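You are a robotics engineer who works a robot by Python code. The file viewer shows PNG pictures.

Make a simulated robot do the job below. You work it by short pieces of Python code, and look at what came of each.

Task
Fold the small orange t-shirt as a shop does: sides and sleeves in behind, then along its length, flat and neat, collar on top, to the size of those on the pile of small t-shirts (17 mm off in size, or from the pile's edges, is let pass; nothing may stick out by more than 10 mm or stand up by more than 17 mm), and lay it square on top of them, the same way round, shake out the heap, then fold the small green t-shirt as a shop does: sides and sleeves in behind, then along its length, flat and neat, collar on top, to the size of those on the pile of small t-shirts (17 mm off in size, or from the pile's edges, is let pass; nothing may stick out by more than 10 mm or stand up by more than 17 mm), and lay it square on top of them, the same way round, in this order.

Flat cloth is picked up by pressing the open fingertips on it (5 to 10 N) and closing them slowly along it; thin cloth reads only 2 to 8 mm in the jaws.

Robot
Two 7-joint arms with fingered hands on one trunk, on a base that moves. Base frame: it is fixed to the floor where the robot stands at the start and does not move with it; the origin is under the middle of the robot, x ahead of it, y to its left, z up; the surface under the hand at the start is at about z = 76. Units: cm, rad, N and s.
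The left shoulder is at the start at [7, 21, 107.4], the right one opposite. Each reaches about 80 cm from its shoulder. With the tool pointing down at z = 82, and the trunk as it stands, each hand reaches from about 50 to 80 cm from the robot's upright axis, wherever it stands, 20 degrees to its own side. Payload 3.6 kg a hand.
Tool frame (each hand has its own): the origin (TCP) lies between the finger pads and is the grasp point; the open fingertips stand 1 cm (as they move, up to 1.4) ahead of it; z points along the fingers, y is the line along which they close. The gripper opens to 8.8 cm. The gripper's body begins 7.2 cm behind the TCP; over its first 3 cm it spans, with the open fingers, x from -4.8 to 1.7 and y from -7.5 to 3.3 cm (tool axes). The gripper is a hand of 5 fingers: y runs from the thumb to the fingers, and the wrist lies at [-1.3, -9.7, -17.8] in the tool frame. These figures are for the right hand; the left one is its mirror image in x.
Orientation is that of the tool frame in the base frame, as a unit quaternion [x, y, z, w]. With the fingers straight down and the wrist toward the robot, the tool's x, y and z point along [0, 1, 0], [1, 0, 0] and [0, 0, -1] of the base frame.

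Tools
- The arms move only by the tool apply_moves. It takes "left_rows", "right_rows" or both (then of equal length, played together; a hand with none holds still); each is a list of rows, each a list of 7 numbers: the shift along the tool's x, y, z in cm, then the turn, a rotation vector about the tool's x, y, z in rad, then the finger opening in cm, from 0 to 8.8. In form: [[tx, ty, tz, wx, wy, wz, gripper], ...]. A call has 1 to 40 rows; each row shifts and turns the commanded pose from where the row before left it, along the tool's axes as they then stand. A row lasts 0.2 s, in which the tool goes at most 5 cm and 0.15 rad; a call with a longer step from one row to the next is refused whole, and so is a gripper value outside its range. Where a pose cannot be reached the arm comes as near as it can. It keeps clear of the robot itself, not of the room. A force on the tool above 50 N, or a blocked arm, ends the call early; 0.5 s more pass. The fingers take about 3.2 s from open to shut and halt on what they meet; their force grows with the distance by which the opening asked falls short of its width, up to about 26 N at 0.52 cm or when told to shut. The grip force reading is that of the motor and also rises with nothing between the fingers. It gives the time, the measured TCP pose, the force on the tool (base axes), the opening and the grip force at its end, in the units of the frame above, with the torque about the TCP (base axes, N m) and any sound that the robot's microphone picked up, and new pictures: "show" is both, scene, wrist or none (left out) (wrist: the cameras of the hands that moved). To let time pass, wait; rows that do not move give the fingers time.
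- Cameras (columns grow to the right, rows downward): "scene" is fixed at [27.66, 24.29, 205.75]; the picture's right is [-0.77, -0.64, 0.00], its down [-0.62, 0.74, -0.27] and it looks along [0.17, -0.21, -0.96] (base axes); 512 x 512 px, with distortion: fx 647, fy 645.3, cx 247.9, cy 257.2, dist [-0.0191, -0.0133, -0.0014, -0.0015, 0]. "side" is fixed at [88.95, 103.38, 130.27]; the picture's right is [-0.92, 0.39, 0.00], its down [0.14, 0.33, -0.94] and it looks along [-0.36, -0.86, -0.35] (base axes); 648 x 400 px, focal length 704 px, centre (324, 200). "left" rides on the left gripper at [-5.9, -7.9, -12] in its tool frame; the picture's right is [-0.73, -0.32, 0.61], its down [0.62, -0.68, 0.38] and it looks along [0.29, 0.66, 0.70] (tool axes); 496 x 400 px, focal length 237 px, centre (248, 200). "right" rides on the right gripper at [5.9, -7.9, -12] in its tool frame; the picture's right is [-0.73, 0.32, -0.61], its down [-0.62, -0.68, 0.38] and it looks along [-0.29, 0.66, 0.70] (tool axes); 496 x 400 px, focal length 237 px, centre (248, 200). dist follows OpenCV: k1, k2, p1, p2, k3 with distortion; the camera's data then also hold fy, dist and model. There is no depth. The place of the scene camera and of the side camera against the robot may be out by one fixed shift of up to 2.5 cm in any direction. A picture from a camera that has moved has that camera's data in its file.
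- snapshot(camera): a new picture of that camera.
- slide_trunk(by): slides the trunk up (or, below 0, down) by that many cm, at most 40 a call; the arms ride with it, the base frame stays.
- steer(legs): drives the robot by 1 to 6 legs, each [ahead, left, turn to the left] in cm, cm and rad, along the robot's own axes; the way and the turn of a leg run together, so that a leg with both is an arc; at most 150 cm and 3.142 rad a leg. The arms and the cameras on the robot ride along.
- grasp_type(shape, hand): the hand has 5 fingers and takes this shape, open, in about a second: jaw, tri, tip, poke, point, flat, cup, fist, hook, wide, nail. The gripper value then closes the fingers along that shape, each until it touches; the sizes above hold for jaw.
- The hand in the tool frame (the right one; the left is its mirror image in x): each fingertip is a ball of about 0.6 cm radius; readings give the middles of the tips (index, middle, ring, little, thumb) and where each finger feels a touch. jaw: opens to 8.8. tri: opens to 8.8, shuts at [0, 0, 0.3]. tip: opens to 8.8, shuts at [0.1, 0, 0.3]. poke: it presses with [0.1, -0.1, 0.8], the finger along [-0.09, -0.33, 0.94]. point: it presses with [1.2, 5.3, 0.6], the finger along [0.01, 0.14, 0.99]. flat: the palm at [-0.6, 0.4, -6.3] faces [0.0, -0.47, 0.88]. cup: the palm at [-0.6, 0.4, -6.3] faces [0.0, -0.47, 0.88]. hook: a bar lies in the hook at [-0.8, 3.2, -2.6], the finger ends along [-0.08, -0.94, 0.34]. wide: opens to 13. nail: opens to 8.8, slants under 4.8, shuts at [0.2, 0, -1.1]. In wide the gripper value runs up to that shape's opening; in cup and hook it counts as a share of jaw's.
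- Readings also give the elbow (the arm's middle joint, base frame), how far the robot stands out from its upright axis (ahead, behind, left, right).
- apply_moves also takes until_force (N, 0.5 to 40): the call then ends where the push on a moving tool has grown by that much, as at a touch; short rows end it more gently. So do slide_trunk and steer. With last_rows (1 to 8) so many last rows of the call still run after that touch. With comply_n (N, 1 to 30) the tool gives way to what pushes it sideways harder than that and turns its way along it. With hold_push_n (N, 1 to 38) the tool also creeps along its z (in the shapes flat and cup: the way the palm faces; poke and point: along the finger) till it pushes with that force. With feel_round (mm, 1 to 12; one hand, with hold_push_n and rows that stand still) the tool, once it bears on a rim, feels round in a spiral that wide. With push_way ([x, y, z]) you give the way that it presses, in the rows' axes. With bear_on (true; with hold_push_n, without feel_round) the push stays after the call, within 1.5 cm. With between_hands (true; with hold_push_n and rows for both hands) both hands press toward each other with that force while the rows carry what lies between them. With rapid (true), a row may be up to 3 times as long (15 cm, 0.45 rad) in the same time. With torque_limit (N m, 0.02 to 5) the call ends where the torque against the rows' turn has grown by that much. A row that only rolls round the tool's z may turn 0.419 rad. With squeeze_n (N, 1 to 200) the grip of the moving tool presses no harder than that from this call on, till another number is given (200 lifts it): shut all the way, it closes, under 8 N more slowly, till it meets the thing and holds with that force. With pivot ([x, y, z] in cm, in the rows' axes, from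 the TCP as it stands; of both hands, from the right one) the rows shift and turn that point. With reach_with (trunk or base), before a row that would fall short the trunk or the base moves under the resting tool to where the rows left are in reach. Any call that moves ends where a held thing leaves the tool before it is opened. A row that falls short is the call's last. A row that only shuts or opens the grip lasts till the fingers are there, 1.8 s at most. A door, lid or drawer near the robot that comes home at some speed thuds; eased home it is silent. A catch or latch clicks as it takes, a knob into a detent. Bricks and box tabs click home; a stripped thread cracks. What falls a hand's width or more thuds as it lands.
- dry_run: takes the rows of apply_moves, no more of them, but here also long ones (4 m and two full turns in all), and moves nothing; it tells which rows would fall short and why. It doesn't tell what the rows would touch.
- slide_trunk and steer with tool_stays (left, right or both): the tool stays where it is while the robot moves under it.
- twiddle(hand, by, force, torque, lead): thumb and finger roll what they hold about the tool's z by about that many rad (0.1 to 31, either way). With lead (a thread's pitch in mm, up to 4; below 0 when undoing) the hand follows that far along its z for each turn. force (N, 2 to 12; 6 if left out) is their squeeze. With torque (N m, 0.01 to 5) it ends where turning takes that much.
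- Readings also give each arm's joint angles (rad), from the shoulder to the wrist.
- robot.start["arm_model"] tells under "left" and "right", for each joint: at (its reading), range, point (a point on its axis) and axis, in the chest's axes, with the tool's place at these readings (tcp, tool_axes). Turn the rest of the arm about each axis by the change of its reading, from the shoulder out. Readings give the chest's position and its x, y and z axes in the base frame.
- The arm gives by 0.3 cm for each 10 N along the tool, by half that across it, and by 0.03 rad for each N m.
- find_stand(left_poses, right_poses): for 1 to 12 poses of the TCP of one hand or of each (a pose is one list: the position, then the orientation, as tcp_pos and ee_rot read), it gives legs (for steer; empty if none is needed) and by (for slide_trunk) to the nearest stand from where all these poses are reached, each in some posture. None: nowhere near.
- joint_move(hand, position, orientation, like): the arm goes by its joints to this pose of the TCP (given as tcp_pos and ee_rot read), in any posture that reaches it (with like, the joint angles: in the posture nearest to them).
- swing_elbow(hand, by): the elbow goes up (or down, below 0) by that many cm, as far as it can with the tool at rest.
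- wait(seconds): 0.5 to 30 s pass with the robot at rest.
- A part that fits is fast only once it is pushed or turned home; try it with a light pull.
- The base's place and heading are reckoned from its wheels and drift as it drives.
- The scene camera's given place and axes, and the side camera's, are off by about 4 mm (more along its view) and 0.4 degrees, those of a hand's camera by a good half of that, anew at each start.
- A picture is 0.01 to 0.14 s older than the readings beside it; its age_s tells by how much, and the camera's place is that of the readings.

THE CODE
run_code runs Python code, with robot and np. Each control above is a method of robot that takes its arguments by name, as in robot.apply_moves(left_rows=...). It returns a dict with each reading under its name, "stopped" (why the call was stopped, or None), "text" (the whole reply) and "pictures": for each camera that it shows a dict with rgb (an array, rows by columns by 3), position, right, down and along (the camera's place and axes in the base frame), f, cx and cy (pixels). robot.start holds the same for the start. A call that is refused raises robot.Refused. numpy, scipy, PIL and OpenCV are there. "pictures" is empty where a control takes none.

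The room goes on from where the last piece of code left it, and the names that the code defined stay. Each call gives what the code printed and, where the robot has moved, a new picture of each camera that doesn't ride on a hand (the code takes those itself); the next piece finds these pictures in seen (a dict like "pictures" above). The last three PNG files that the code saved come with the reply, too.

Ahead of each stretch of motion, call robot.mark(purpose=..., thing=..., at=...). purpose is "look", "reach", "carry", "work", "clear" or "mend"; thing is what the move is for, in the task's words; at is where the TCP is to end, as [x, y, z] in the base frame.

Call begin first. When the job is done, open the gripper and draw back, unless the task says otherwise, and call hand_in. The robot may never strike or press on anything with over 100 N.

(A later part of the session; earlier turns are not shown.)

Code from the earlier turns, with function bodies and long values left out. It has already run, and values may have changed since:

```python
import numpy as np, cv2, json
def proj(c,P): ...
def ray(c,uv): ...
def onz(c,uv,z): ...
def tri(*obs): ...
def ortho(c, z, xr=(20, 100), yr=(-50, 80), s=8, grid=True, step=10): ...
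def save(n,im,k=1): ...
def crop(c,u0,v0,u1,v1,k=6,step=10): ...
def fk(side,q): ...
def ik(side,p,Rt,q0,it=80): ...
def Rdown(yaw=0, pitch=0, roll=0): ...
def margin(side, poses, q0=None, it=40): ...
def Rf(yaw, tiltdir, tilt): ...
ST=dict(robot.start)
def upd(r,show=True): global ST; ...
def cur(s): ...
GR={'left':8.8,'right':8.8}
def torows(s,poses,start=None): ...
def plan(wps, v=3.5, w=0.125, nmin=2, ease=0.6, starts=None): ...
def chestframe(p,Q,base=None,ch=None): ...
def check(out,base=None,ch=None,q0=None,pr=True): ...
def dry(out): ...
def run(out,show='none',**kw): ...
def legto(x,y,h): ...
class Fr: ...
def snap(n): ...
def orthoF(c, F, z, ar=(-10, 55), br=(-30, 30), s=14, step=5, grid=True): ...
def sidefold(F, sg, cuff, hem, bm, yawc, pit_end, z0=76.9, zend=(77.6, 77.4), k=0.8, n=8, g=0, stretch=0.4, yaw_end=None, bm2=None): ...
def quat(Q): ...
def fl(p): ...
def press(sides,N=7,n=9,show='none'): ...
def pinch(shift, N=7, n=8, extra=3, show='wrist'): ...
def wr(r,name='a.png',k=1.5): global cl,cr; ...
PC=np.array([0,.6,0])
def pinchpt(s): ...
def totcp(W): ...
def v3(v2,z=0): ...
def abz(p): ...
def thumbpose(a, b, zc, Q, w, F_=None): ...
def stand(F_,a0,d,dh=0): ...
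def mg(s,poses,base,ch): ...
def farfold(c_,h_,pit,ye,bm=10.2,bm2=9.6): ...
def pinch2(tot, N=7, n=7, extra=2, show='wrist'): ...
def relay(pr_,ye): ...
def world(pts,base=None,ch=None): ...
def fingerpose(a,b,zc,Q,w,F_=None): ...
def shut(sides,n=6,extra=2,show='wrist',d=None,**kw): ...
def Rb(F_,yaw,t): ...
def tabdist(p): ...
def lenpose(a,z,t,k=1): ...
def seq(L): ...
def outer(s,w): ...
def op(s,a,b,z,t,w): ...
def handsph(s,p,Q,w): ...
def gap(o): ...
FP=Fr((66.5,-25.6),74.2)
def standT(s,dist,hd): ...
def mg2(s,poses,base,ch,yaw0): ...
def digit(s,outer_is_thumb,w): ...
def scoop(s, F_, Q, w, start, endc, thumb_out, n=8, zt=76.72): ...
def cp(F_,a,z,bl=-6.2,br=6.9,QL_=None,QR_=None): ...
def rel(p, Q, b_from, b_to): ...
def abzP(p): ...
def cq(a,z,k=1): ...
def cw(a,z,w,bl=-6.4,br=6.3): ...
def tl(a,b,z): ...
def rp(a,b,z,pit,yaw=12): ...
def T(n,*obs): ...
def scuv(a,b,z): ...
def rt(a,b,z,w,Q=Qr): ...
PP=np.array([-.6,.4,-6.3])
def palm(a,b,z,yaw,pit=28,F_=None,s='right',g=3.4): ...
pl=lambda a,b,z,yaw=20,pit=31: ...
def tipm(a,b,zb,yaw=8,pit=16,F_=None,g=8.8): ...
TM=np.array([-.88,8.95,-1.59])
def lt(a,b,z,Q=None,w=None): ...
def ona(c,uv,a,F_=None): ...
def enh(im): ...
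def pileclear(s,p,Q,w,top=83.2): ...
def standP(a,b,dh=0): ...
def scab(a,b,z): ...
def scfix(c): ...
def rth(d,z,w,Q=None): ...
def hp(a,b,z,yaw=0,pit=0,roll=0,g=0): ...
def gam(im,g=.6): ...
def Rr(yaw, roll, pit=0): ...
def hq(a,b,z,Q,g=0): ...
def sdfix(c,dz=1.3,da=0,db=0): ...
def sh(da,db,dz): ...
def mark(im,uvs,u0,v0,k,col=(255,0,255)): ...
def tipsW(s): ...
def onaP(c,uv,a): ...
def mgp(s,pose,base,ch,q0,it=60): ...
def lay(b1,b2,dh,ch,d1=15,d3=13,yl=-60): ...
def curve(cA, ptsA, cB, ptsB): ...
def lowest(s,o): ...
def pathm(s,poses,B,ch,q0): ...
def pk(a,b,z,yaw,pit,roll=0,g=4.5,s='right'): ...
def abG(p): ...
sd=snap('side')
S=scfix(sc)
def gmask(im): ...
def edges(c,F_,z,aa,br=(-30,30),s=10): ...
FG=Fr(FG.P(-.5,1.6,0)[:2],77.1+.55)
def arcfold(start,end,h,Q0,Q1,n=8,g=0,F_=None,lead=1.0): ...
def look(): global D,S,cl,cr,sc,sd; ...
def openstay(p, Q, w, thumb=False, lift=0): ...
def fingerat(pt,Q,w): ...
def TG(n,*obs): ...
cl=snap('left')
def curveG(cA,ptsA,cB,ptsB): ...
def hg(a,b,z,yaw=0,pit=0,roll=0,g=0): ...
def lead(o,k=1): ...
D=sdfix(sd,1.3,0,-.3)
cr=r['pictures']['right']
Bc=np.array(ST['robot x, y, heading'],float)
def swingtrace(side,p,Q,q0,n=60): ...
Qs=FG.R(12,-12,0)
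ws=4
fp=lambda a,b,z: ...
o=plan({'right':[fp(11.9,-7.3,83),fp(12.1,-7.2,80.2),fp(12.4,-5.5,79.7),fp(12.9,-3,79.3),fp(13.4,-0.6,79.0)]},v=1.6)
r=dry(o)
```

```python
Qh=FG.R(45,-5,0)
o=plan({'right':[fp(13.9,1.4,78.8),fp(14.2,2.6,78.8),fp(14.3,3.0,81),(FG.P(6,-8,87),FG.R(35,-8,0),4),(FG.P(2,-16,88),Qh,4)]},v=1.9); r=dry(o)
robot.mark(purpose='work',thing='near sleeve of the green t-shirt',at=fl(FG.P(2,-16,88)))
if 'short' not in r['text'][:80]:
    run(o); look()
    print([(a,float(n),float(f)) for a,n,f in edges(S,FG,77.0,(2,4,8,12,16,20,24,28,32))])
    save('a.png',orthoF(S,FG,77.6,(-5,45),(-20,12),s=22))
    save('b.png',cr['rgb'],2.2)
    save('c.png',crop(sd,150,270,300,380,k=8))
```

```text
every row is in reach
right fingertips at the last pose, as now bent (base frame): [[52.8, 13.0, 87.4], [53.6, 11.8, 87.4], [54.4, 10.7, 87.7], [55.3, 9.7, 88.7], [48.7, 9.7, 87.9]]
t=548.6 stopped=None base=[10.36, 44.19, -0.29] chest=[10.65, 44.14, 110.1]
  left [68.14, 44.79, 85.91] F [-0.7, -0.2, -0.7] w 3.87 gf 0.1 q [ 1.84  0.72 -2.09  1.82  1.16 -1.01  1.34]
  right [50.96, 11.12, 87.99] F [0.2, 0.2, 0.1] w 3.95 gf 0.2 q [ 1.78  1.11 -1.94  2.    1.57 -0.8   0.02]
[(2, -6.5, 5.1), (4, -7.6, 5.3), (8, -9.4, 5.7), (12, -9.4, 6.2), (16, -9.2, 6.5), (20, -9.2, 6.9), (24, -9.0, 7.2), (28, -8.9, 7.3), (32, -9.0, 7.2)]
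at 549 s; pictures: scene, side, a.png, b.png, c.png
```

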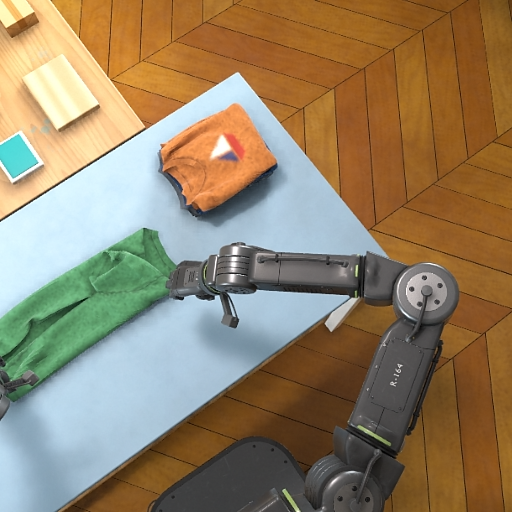

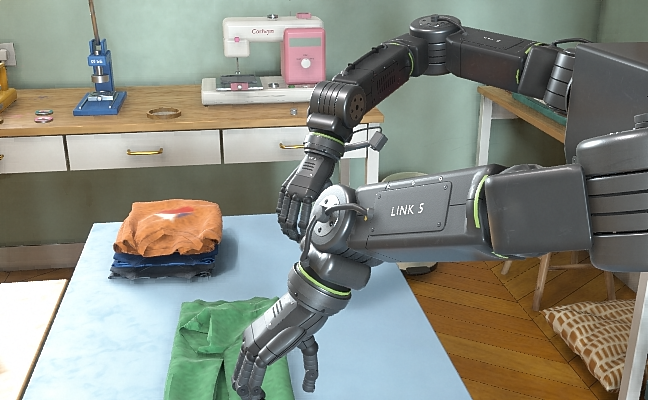

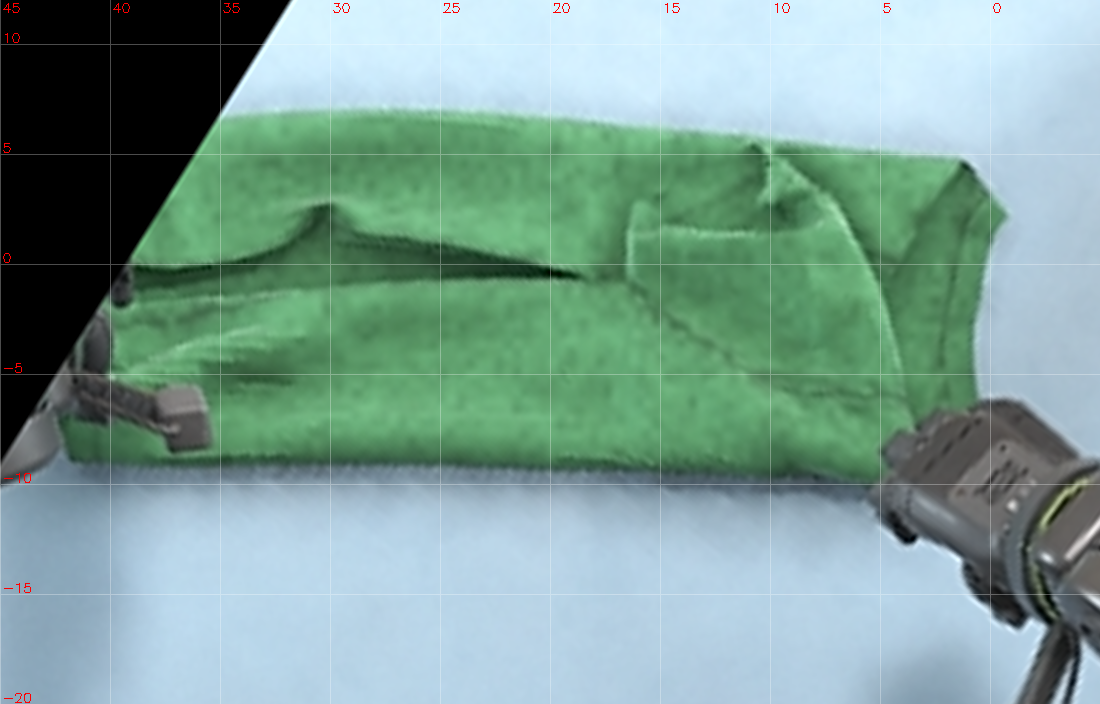

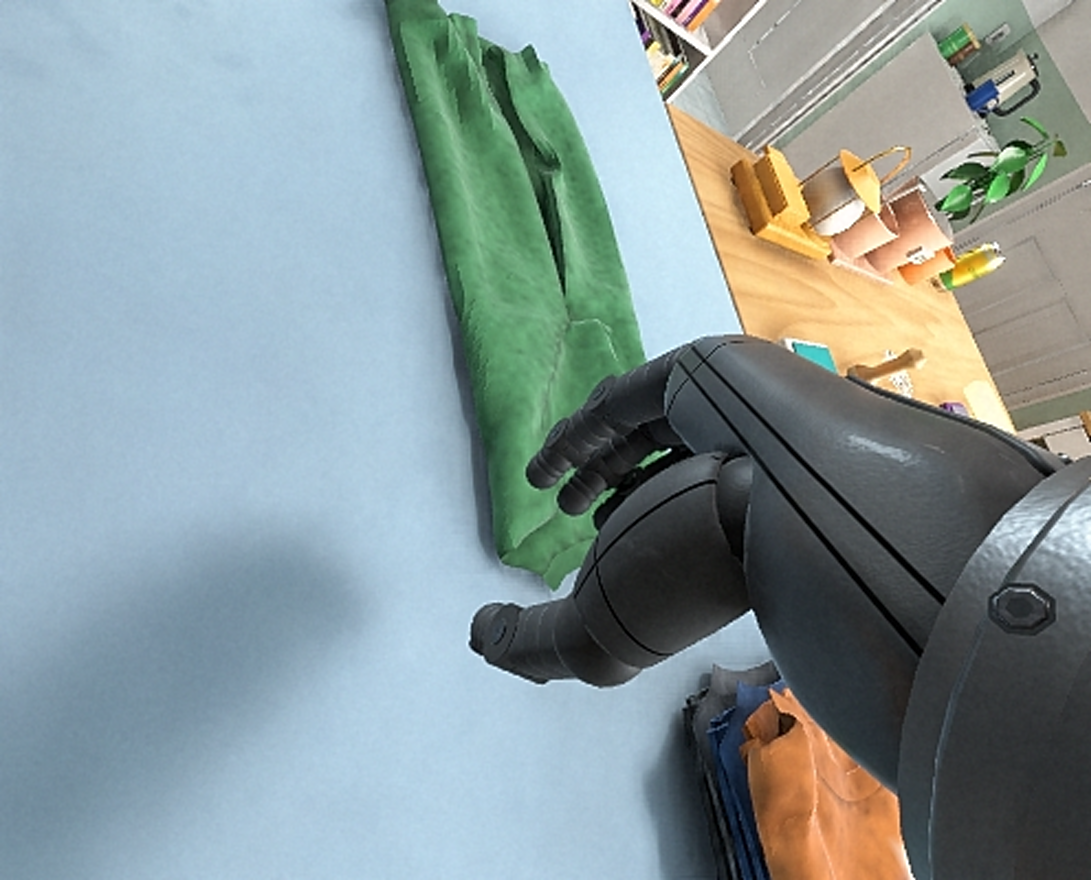

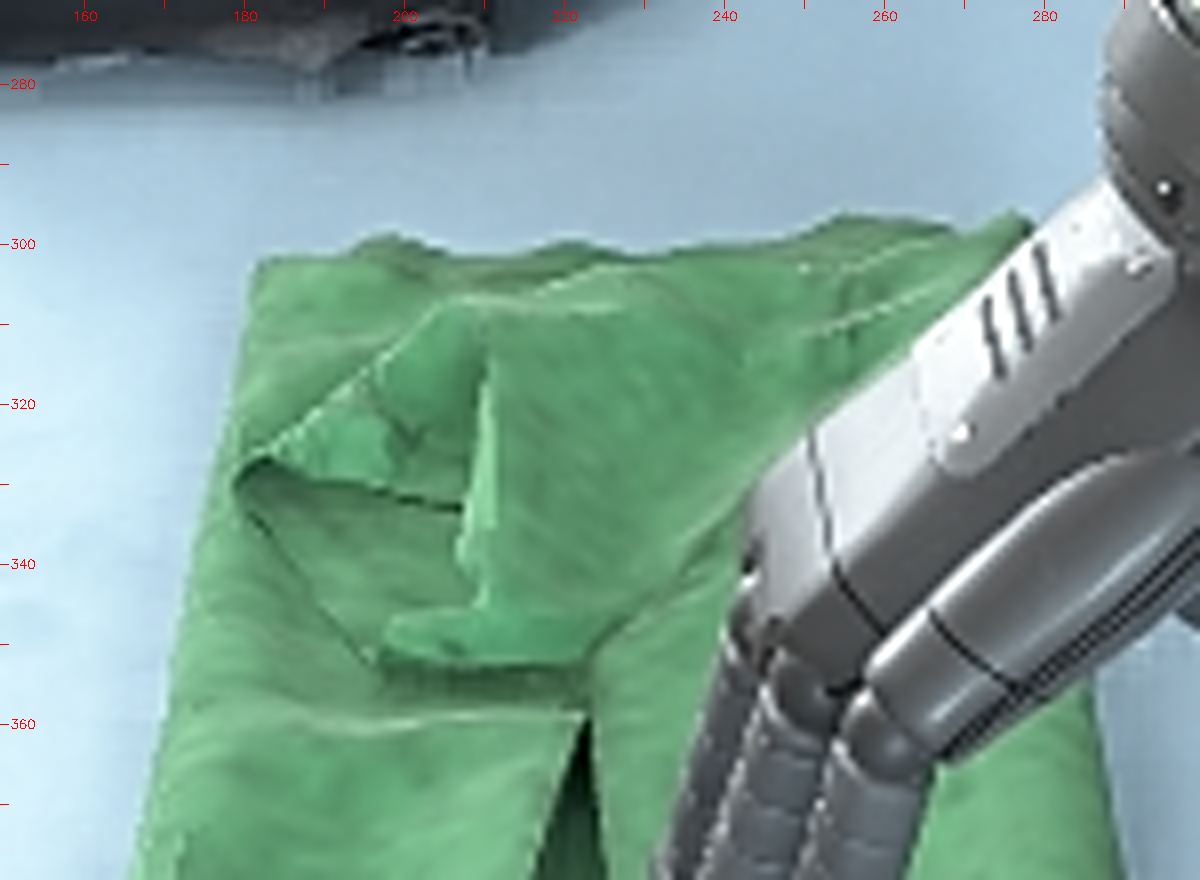

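```python
def Spx(a,b,z=77.6): return tuple(proj(S,FG.P(a,b,z)))
curveG(D,[(210,318),(210,330),(210,343)],S,[Spx(7.5,1.6),Spx(11,1.3),Spx(16.4,1.6)])
curveG(D,[(185,325),(196,316),(205,307),(225,303),(250,303)],S,[Spx(10.3,5.2),Spx(7.3,2.8),Spx(5.2,-1.5),Spx(3.7,-6.5)])
TG('topc',(S,Spx(10.6,5.4)),(D,(179,330)))
TG('pit',(S,Spx(16.5,-0.7)),(D,(222,352)))
TG('gap tip',(S,Spx(18.6,-0.5)),(D,(222.5,359)))
TG('neck far',(S,Spx(-.7,2.3)),(D,(198,299)))
TG('corner far',(S,Spx(1.2,4.8)),(D,(182,302)))
save('a.png',crop(cr,165,0,310,170,k=7))
save('b.png',crop(cl,220,130,440,330,k=5))
```

```text
(210, 318) [ 8.6  1.  79. ] 0.0
(210, 330) [10.6  1.1 78.2] 0.0
(210, 343) [14.2  1.2 78.3] 0.0
(185, 325) [10.3  4.6 79.3] 0.0
(196, 316) [ 8.4  3.  79.5] 0.0
(205, 307) [ 7.2  1.6 80.2] 0.01
(225, 303) [ 5.7 -1.4 79.7] 0.01
(250, 303) [ 4.2 -5.2 78.5] 0.01
topc [10.56  5.26 78.59] [0.22 0.22]
pit [16.43 -0.55 77.98] [0.27 0.27]
gap tip [18.52 -0.48 78.24] [0.23 0.23]
neck far [-0.76  2.56 77.24] [0.13 0.13]
corner far [ 1.18  4.91 77.96] [0.23 0.23]
at 549 s; pictures: a.png, b.png
```

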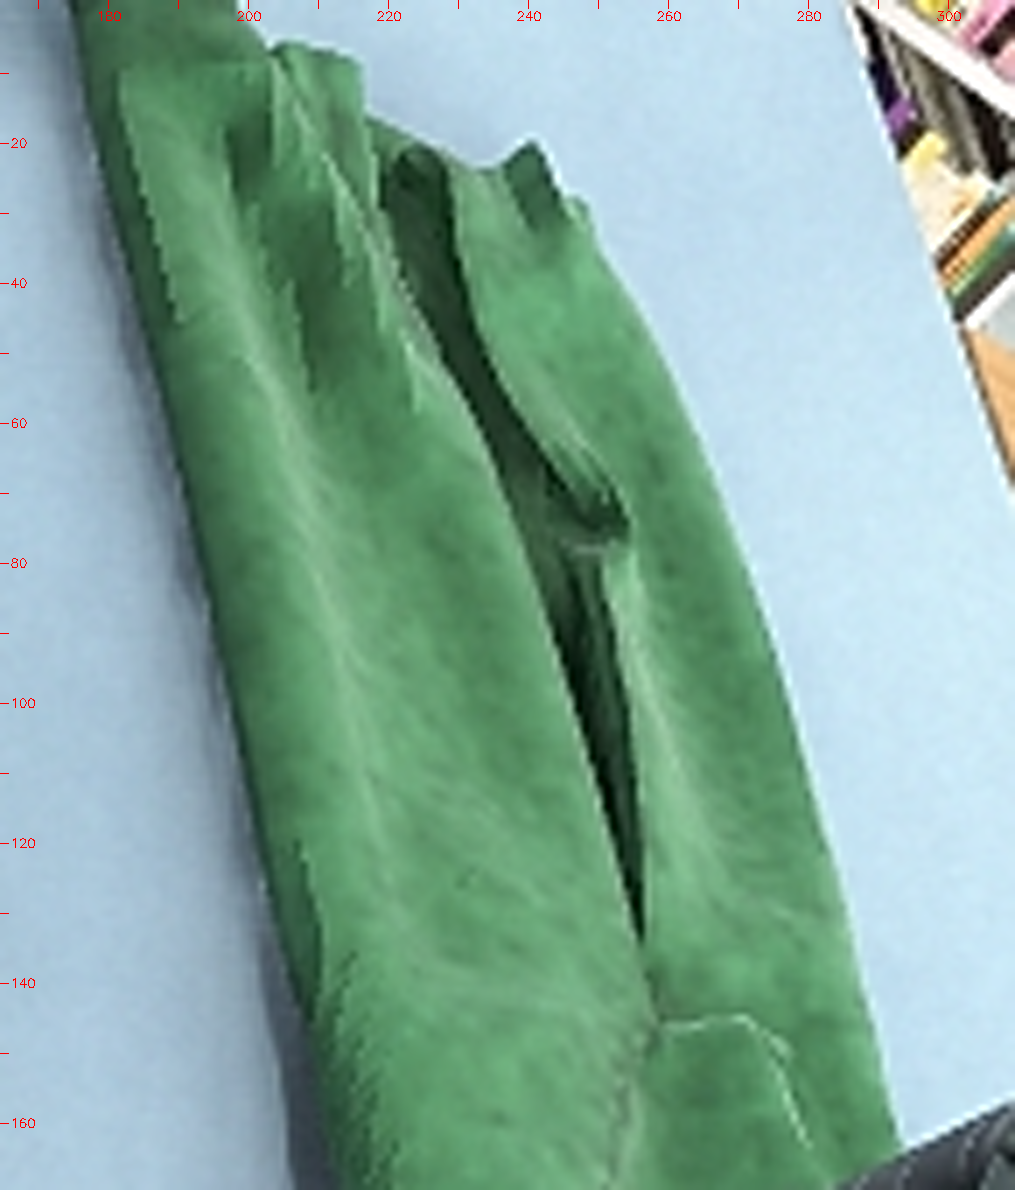

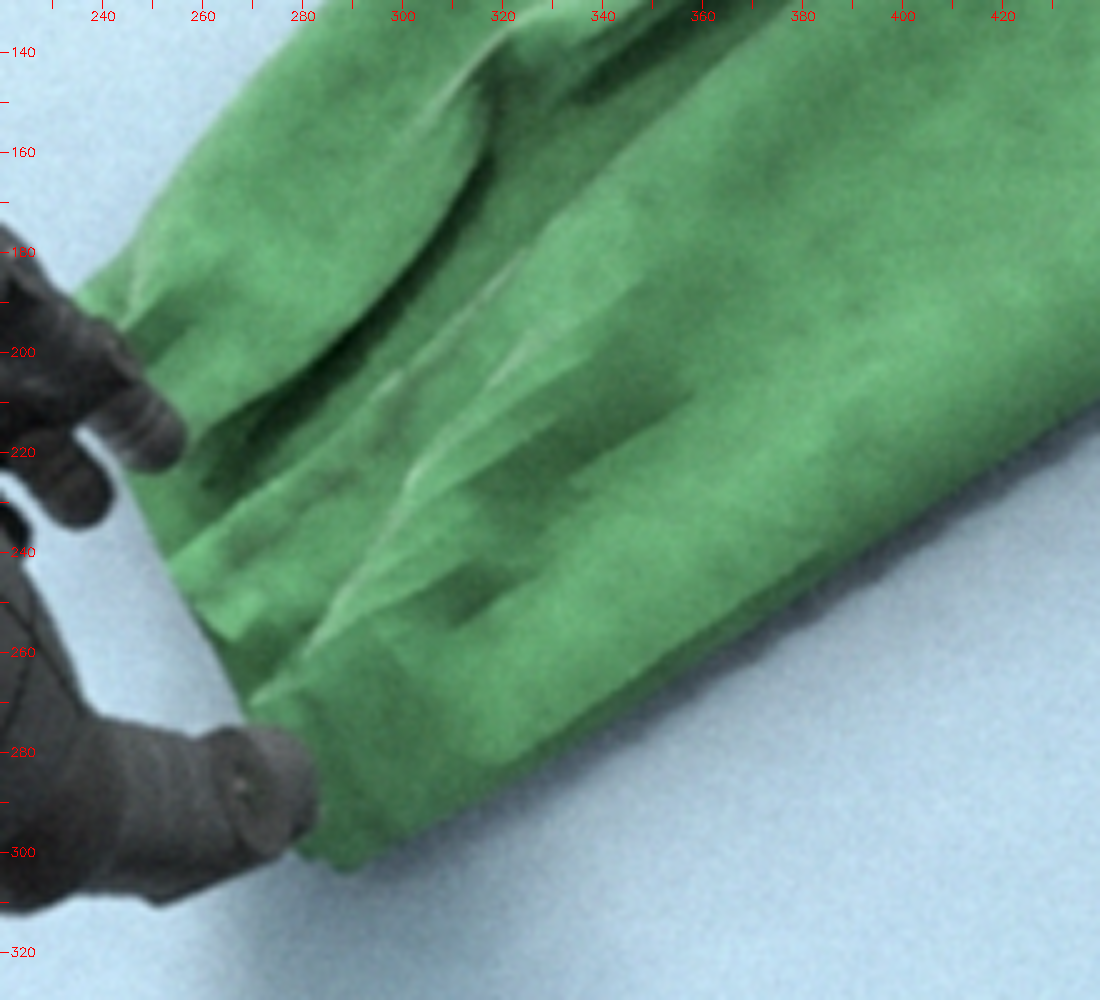

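```python
from scipy.ndimage import gaussian_filter as gf, uniform_filter as uf
def hmap(cA,cB,F_,ar,br,zs,s=8,win=2.5,ch=1):
    best=None; C=[]
    for z in zs:
        I=[orthoF(c,F_,z,ar,br,s=s,grid=False)[...,ch].astype(np.float32) for c in (cA,cB)]
        I=[np.log(gf(i,.15*s)+5)-np.log(gf(i,.9*s)+5) for i in I]; I=[np.clip(i,-.06,.06) for i in I]
        g=lambda x: gf(x,win*s/2.5)
        C.append(g(I[0]*I[1])/np.sqrt(g(I[0]**2)*g(I[1]**2)+1e-12))
    C=np.array(C); return np.array(zs)[C.argmax(0)],C.max(0)
zs=np.arange(75.8,81.5,.15)
np.set_printoptions(linewidth=200,suppress=True)
for nm,cB in (('cl',cl),('D',D),('cr',cr)):
    ar=(0,42);br=(-10,8); Z,Cc=hmap(S,cB,FG,ar,br,zs)
    print(nm,'   s=',list(range(38,1,-3)))
    for t in (6,4,2,0,-2,-4,-6,-8):
        print('%3d'%t,' '.join(('%.1f'%Z[int((br[1]-t)*8),int((ar[1]-a)*8)] if Cc[int((br[1]-t)*8),int((ar[1]-a)*8)]>.55 else '  . ') for a in range(38,1,-3)))
print(PP,TM)
```

```text
cl    s= [38, 35, 32, 29, 26, 23, 20, 17, 14, 11, 8, 5, 2]
  6   .    .  77.3 77.6 77.6 77.6 77.2 77.2   .    .    .    .    . 
  4   .    .  77.3 77.0 76.7 76.9 77.0 77.0   .    .    .    .    . 
  2 76.3 76.7 77.3 77.0 77.3 77.3 77.0 77.2   .    .    .    .    . 
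  0 76.6 76.9 77.3 77.3 77.3 77.3 77.2 77.0   .    .    .    .    . 
 -2 76.3 76.3 76.7 76.9 77.2 77.0 77.2   .    .    .    .    .    . 
 -4 76.7 76.7 77.0 76.0 76.3 76.4   .    .    .    .    .    .    . 
 -6   .  75.8 76.6 76.3 76.6 76.1   .    .    .    .    .    .    . 
 -8   .  76.1 78.7 78.7 80.8   .    .    .    .    .    .    .    . 
D    s= [38, 35, 32, 29, 26, 23, 20, 17, 14, 11, 8, 5, 2]
  6   .    .    .    .  76.6 78.2 77.0 75.8 78.4 77.0 76.6 75.8   . 
  4   .    .    .    .    .  78.8   .    .  77.6 78.4   .    .    . 
  2   .    .    .    .    .  77.0 78.2 78.2   .  78.4   .    .    . 
  0   .    .    .    .    .    .  76.6   .  78.5   .    .    .    . 
 -2   .    .    .    .    .    .    .    .    .    .    .    .    . 
 -4   .    .    .    .    .    .    .    .    .    .    .    .    . 
 -6   .    .    .    .    .  76.3 75.8   .    .    .    .    .    . 
 -8   .    .    .    .  77.6 76.4 75.8   .    .    .  77.9   .    . 
cr    s= [38, 35, 32, 29, 26, 23, 20, 17, 14, 11, 8, 5, 2]
  6   .    .  77.6 77.9 77.8 77.8 77.8 77.6   .    .    .    .    . 
  4   .    .  77.8 77.3 77.2 77.5 77.9 77.8   .    .    .    .    . 
  2   .  77.5 77.5 77.6 77.6 77.8 77.5 77.9   .    .    .    .    . 
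  0 77.5 77.2 77.5 77.6 77.6 77.6 77.6 77.6 78.8   .    .    .    . 
 -2   .    .  77.6 77.8 77.5 77.6 77.6 77.6 77.6   .    .    .    . 
 -4   .  78.4 78.1 77.2 77.0 77.0 77.6 77.8 78.1   .    .    .    . 
 -6   .  76.7 77.0 77.0 77.2 77.2 77.3 77.8 78.2 78.4   .    .    . 
 -8   .  76.9 76.9 76.9 76.3 76.7 76.9 76.7 78.1 78.5 77.3   .    . 
[-0.6  0.4 -6.3] [-0.88  8.95 -1.59]
at 549 s; pictures: none, as the robot has not moved
```

```python
pa=lambda a,b,z,yaw=15,pit=26: palm(a,b,z,yaw,pit,F_=FG,g=8.8)
o=plan({'right':[pa(7,-7.5,85),pa(7.6,-6,81.5),pa(7.6,-6,77.6)]},v=2.5)
dry(o); check(o)
p,Q,_=o['right'][-1]
for nm,x in {'cam':(5.9,-7.9,-12),'wrist':(-1.3,-9.7,-17.8),'tip':TM}.items(): print(nm,abG(p+Q@np.array(x)).round(1))
print(min(pileclear('right',*x) for x in o['right']))
```

```text
every row is in reach
right fingertips at the last pose, as now bent (base frame): [[66.8, 15.9, 72.6], [66.8, 14.5, 72.6], [66.8, 13.1, 72.8], [66.6, 11.8, 73.9], [62.0, 15.2, 70.3]]
right 14 min margin 0.52 at 2 end q [ 0.79  0.71 -1.33  1.59 -0.13 -0.55  1.31]
cam [ 11.3 -17.3  79.1]
wrist [  3.3 -19.5  83.5]
tip [ 9.9  3.5 77.1]
14.061572940728016
at 549 s; pictures: scene, side
```

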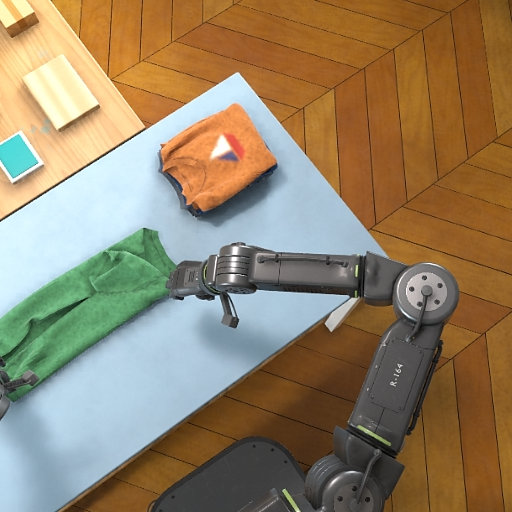

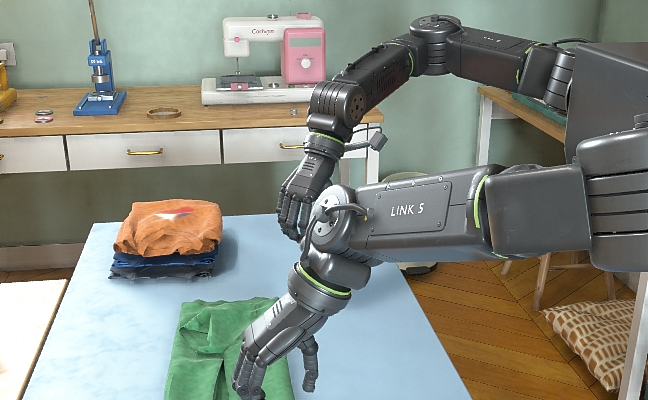

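```python
robot.mark(purpose='work',thing='sleeves of the green t-shirt',at=fl(pa(7.2,-6,77.9)[0]))
upd(robot.grasp_type(shape='flat',hand='right'),False); GR['right']=8.8
o=plan({'right':[pa(6.8,-7.2,86,18,24),pa(7.2,-6,82,15,27)]},v=2.8); r=dry(o)
if 'short' not in r['text'][:80]:
    run(o)
    o=plan({'right':[pa(7.2,-6,77.3,15,27)]},v=.5,ease=0); run(o,until_force=7)
    print([abG(t).round(1) for t in tipsW('right')], ST.get('right_touch'))
    look()
    save('a.png',orthoF(S,FG,77.6,(-5,45),(-20,12),s=22))
    save('c.png',crop(sd,150,260,380,400,k=5))
```

```text
every row is in reach
right fingertips at the last pose, as now bent (base frame): [[70.4, 16.2, 81.3], [71.5, 14.4, 81.4], [70.7, 12.5, 81.3], [68.7, 10.6, 81.2], [66.5, 18.9, 81.8]]
t=552.1 stopped=None base=[10.36, 44.19, -0.29] chest=[10.69, 44.17, 110.2]
  left [68.16, 44.82, 85.9] F [-0.5, -0.3, -0.9] w 3.87 gf 0.1 q [ 1.84  0.72 -2.09  1.82  1.16 -1.01  1.34]
  right [64.32, 14.94, 76.2] F [-0.3, 0.2, -0.2] w 8.06 gf 0.0 q [ 1.    0.8  -1.52  1.71 -0.09 -0.62  1.45]
t=554.6 stopped=None base=[10.36, 44.19, -0.29] chest=[10.64, 44.21, 110.21]
  left [68.14, 44.84, 85.92] F [-0.1, -0.2, -0.6] w 3.87 gf 0.0 q [ 1.84  0.72 -2.09  1.82  1.16 -1.01  1.34]
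  right [64.36, 14.86, 71.65] F [0.9, 0.2, 3.5] w 8.06 gf 0.0 q [ 0.87  0.73 -1.46  1.58 -0.24 -0.55  1.51]
[array([10.9,  2. , 77.2]), array([ 9.4,  3.5, 77.3]), array([ 7.4,  3.2, 77.1]), array([ 5.1,  1.5, 76.9]), array([12.3, -2.2, 77.4])] [None, None, None, None, [0.33, -3.39, 0.9]]
at 555 s; pictures: scene, side, a.png, c.png
```

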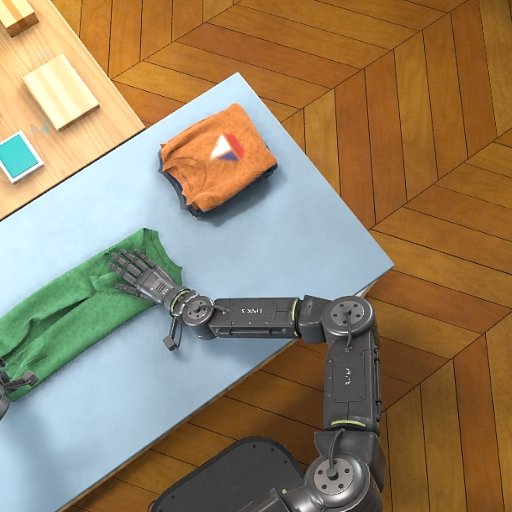

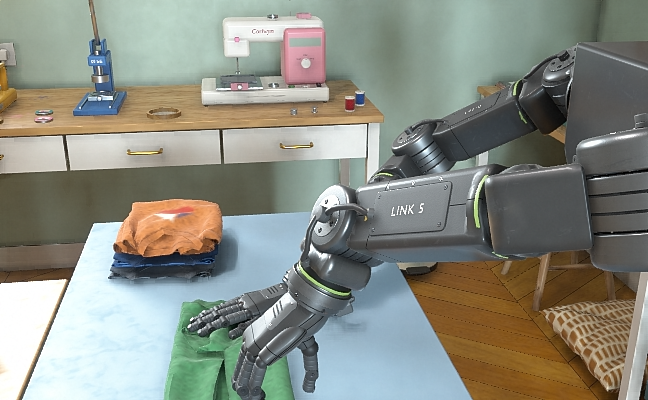

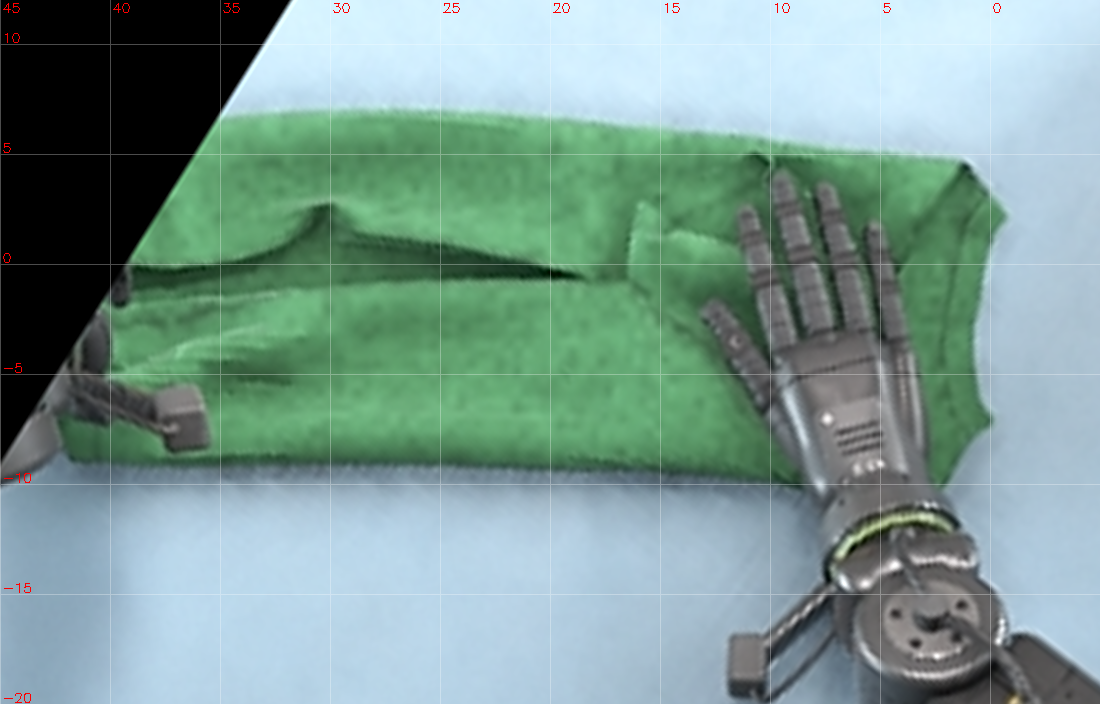

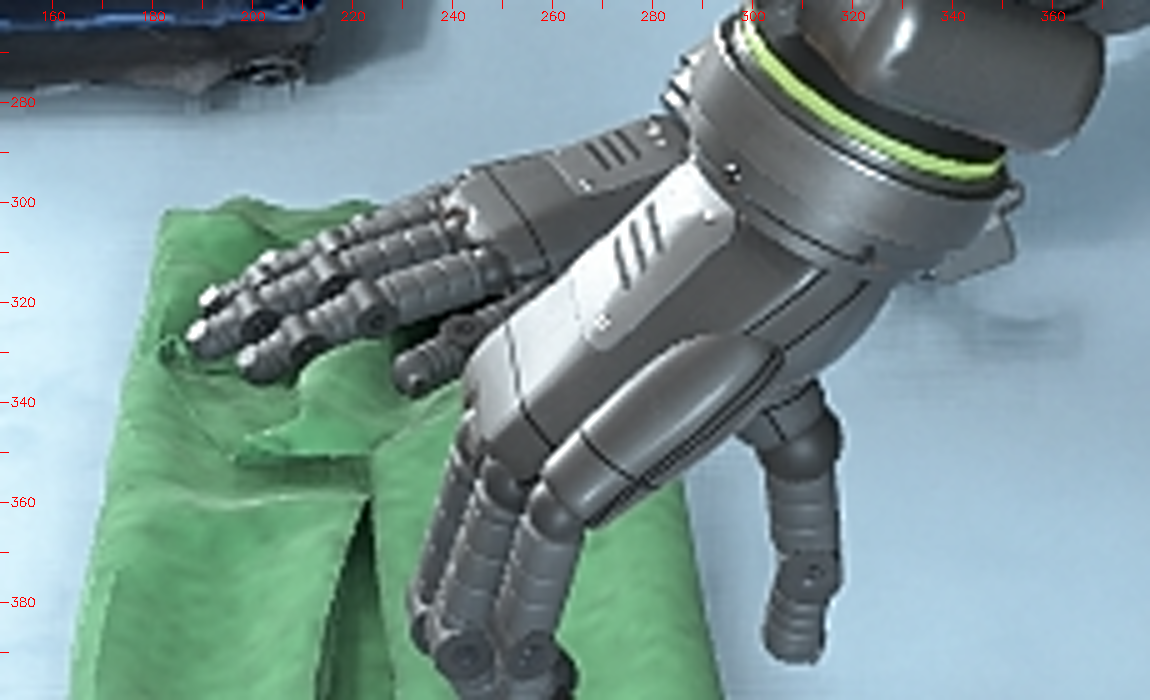

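```python
o=plan({'right':[pa(7.2,-6,77.0,15,27)]},v=.3,ease=0); run(o,until_force=5)
robot.mark(purpose='clear',thing='sleeves of the green t-shirt',at=fl(pa(1,-14,92,35,10)[0]))
o=plan({'right':[pa(7.2,-6,80.5,15,27),pa(5,-9,86,22,20),pa(1,-15,93,38,6)]},v=2.8); r=dry(o)
if 'short' not in r['text'][:80]:
    run(o); look()
    print([(a,float(n),float(f)) for a,n,f in edges(S,FG,77.0,(2,4,8,12,16,20,24,28,32))])
    save('a.png',orthoF(S,FG,77.6,(-5,45),(-20,12),s=22))
    save('c.png',crop(sd,150,270,300,380,k=8))
print(abG(np.r_[Bc[:2],0]),FG.h,FP.h)
```

```text
t=555.9 stopped=stopped in row 2 (right hand): the force on the tool changed by as much as was asked; the commanded pose now lies on the row's line, as far along as the tool got base=[10.36, 44.19, -0.29] chest=[10.62, 44.2, 110.19]
  left [68.14, 44.82, 85.9] F [-0.4, -0.4, -0.4] w 3.87 gf 0.1 q [ 1.84  0.72 -2.09  1.82  1.16 -1.01  1.34]
  right [64.47, 14.83, 71.66] F [-0.7, 0.1, 4.5] w 0.0 gf 0.1 q [ 0.86  0.73 -1.45  1.58 -0.25 -0.54  1.51]
clock: 555.9
left_tcp_pos: [68.14, 44.82, 85.9]
left_ee_rot: [0.777, 0.625, -0.045, -0.053]
left_force: [-0.4, -0.4, -0.4]
left_moment: [0.05, -0.04, 0.06]
left_width: 3.87
left_finger_force: 0.1
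left_shape: jaw
left_fingertips: [[-0.47, 2.53, 0.37], [1.0, 2.63, 0.39], [2.24, 2.62, -0.05], [3.48, 2.78, -0.96], [0.06, -2.73, 0.19]]
left_joint angles: [1.841, 0.717, -2.094, 1.819, 1.159, -1.009, 1.342]
left_elbow: [51.4, 73.2, 115.4]
right_tcp_pos: [64.47, 14.83, 71.66]
right_ee_rot: [0.672, 0.701, 0.174, 0.161]
right_force: [-0.7, 0.1, 4.5]
right_moment: [0.07, -0.11, -0.03]
right_width: 0.0
ri
every row is in reach
right fingertips at the last pose, as now bent (base frame): [[58.3, 15.2, 89.5], [59.9, 13.8, 89.1], [60.0, 11.9, 89.4], [59.1, 9.4, 90.4], [54.1, 15.8, 90.9]]
t=558.5 stopped=None base=[10.36, 44.19, -0.29] chest=[10.66, 44.14, 110.22]
  left [68.16, 44.79, 85.9] F [-0.1, -0.5, -0.5] w 3.87 gf 0.1 q [ 1.84  0.72 -2.09  1.82  1.16 -1.01  1.34]
  right [51.72, 10.83, 86.61] F [0.1, 0.1, 0.2] w 8.06 gf 0.1 q [ 1.8   1.18 -2.07  2.07  1.32 -0.55  0.27]
[(2, -7.0, 5.1), (4, -7.9, 5.3), (8, -10.1, 5.7), (12, -9.5, 6.2), (16, -9.2, 6.6), (20, -9.2, 7.0), (24, -9.0, 7.2), (28, -8.9, 7.3), (32, -9.0, 7.2)]
[ 25.51 -62.72   0.  ] -12.350000000000009 -15.799999999999997
at 559 s; pictures: scene, side, a.png, c.png
```

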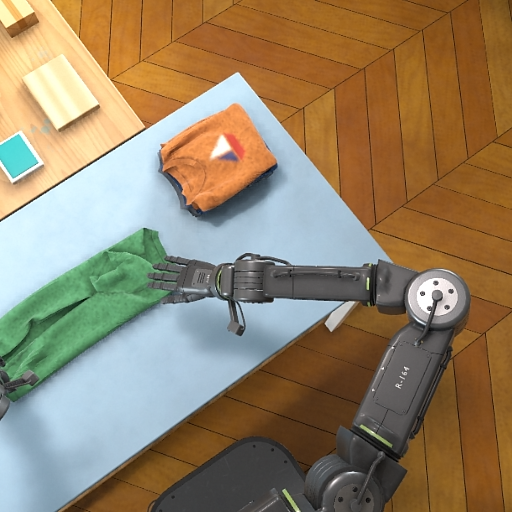

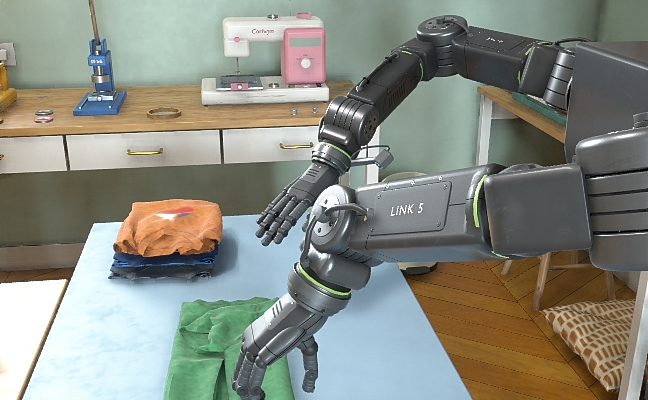

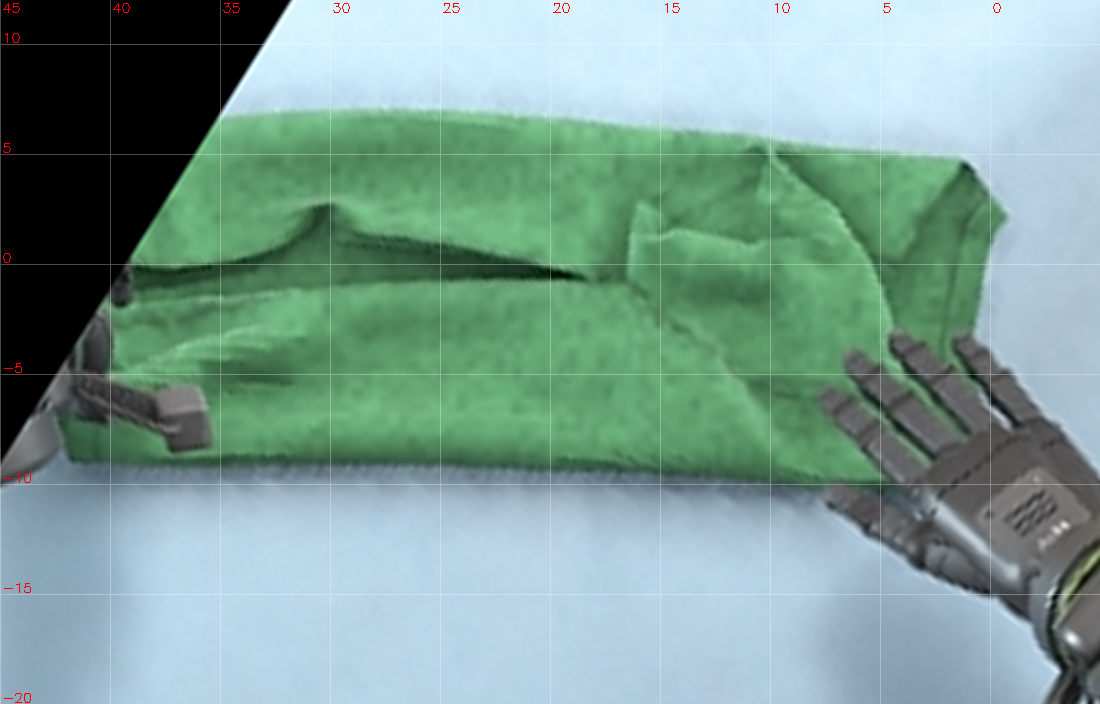

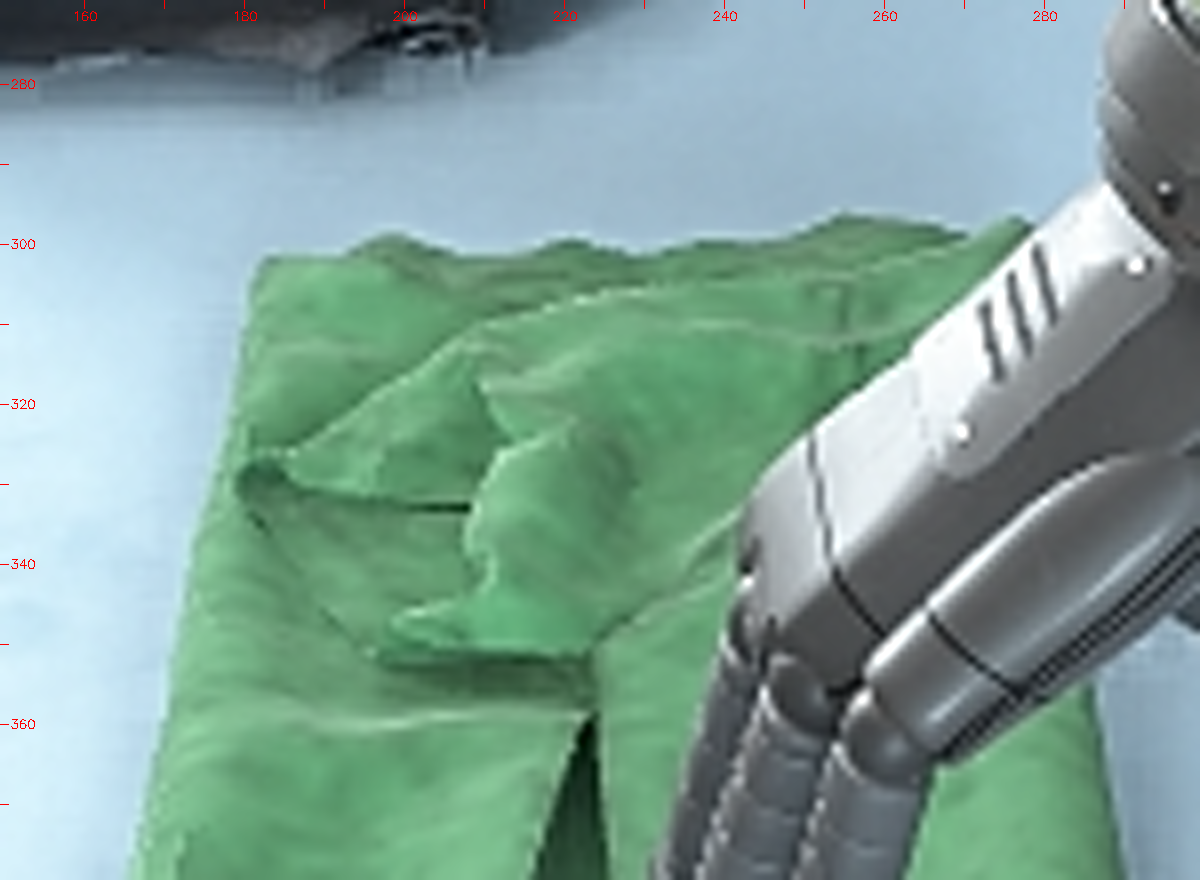

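```python
def QS(s,t,yaw=70): return Rb(FG,-yaw if s=='left' else yaw,t)
def hs(s,a,b,z,t,g=0,yaw=70): Q=QS(s,t,yaw); return (FG.P(a,b,z)-Q@PC,Q,g)
def lenarc(st,en,h,t1=45,n=10,t0=0):
    W={}
    for s in st:
        L=[]
        for i in range(1,n+1):
            u=i/n; th=np.pi*u; c=(1-np.cos(th))/2
            L.append(hs(s,st[s][0]+(en[s][0]-st[s][0])*c,st[s][1]+(en[s][1]-st[s][1])*c,st[s][2]+(en[s][2]-st[s][2])*u+h*np.sin(th),t0+(t1-t0)*u))
        W[s]=L
    return W
st={'left':(1.0,3.3,77.2),'right':(1.8,-8.6,77.2)}; en={'left':(41,4.3,80.3),'right':(40.3,-7.3,80.3)}
W=lenarc(st,en,14)
def standG(s_,t_,dh=0): p=FG.P(s_,t_,0); return [p[0],p[1],np.radians(FG.h+dh)]
q0={'left':[1.84,.72,-2.09,1.82,1.16,-1.01,1.34],'right':[1.8,1.18,-2.07,2.07,1.32,-.55,.27]}
for B,nm in ((Bc,'now'),(standG(22,-62.7,-4),'22'),(standG(18,-61,0),'18'),(standG(22,-59,0),'22/-59'),(standG(26,-59,-4),'26/-59')):
    for ch in (103,107,110):
        print(nm,ch,[np.round(pathm(s,[hs(s,*st[s],0)]+W[s],B,ch,q0[s])[0],2).tolist() for s in W])
```

```text
now 103 [[-4.69, -3.16, -1.35, 0.28, 0.42, 0.39, 0.34, 0.28, 0.2, 0.11, -1.24], [0.42, 0.36, 0.33, 0.31, 0.29, 0.27, 0.24, 0.17, -2.28, -8.97, -11.77]]
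now 107 [[-5.34, -3.58, -1.52, 0.28, 0.46, 0.42, 0.36, 0.29, 0.2, 0.06, -2.02], [0.46, 0.4, 0.36, 0.34, 0.32, 0.3, 0.27, 0.2, -1.56, -8.4, -12.82]]
now 110 [[-5.94, -4.06, -1.77, 0.24, 0.49, 0.44, 0.37, 0.29, 0.19, -0.68, -2.71], [0.49, 0.44, 0.39, 0.36, 0.34, 0.32, 0.29, 0.22, -1.53, -8.36, -14.53]]
22 103 [[-3.6, -1.69, -0.3, 0.42, 0.4, 0.36, 0.3, 0.23, 0.14, 0.02, -3.18], [0.46, 0.39, 0.35, 0.32, 0.3, 0.27, 0.22, 0.07, -8.81, -12.43, -15.93]]
22 107 [[-4.33, -2.02, -0.45, 0.44, 0.44, 0.38, 0.32, 0.24, 0.13, -1.61, -2.8], [0.51, 0.43, 0.38, 0.35, 0.33, 0.3, 0.26, 0.09, -8.57, -12.81, -17.07]]
22 110 [[-4.92, -2.5, -0.69, 0.42, 0.47, 0.4, 0.33, 0.24, 0.11, -2.12, -5.02], [0.54, 0.47, 0.41, 0.37, 0.35, 0.32, 0.28, 0.1, -8.79, -13.49, -18.08]]
18 103 [[-1.43, -0.41, 0.31, 0.42, 0.38, 0.33, 0.26, 0.18, 0.07, -2.58, -4.12], [0.54, 0.43, 0.37, 0.34, 0.31, 0.28, 0.23, 0.07, -8.92, -12.75, -16.42]]
18 107 [[-1.94, -0.72, 0.29, 0.46, 0.42, 0.36, 0.28, 0.19, 0.05, -3.38, -4.42], [0.6, 0.48, 0.4, 0.36, 0.34, 0.31, 0.26, 0.09, -8.67, -13.13, -16.75]]
18 110 [[-3.42, -1.08, 0.26, 0.49, 0.44, 0.37, 0.29, 0.19, 0.02, -3.2, -3.62], [0.64, 0.53, 0.43, 0.37, 0.35, 0.33, 0.28, 0.1, -8.87, -13.79, -18.14]]
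22/-59 103 [[-3.4, -1.34, 0.25, 0.46, 0.46, 0.41, 0.35, 0.28, 0.21, 0.12, 0.02], [0.53, 0.42, 0.35, 0.32, 0.31, 0.3, 0.27, 0.21, 0.04, -6.81, -10.88]]
22/-59 107 [[-2.91, -1.61, 0.24, 0.46, 0.5, 0.44, 0.37, 0.29, 0.21, 0.1, -1.98], [0.59, 0.47, 0.39, 0.35, 0.33, 0.32, 0.29, 0.24, 0.06, -6.88, -9.2]]
22/-59 110 [[-6.33, -1.8, 0.21, 0.45, 0.53, 0.47, 0.38, 0.3, 0.2, 0.06, -2.9], [0.63, 0.52, 0.42, 0.37, 0.35, 0.33, 0.31, 0.25, 0.06, -7.33, -9.61]]
26/-59 103 [[-2.72, -1.47, 0.23, 0.47, 0.51, 0.47, 0.42, 0.35, 0.29, 0.22, 0.16], [0.46, 0.38, 0.34, 0.32, 0.31, 0.29, 0.27, 0.22, 0.09, -4.01, -9.09]]
26/-59 107 [[-6.08, -1.64, 0.22, 0.47, 0.56, 0.51, 0.44, 0.37, 0.29, 0.21, 0.12], [0.51, 0.43, 0.37, 0.34, 0.33, 0.32, 0.3, 0.25, 0.1, -3.94, -9.75]]
26/-59 110 [[-8.56, -1.83, 0.19, 0.46, 0.59, 0.54, 0.46, 0.37, 0.28, 0.19, 0.06], [0.55, 0.47, 0.4, 0.36, 0.35, 0.33, 0.31, 0.27, 0.1, -4.23, -10.67]]
at 559 s; pictures: none, as the robot has not moved
```

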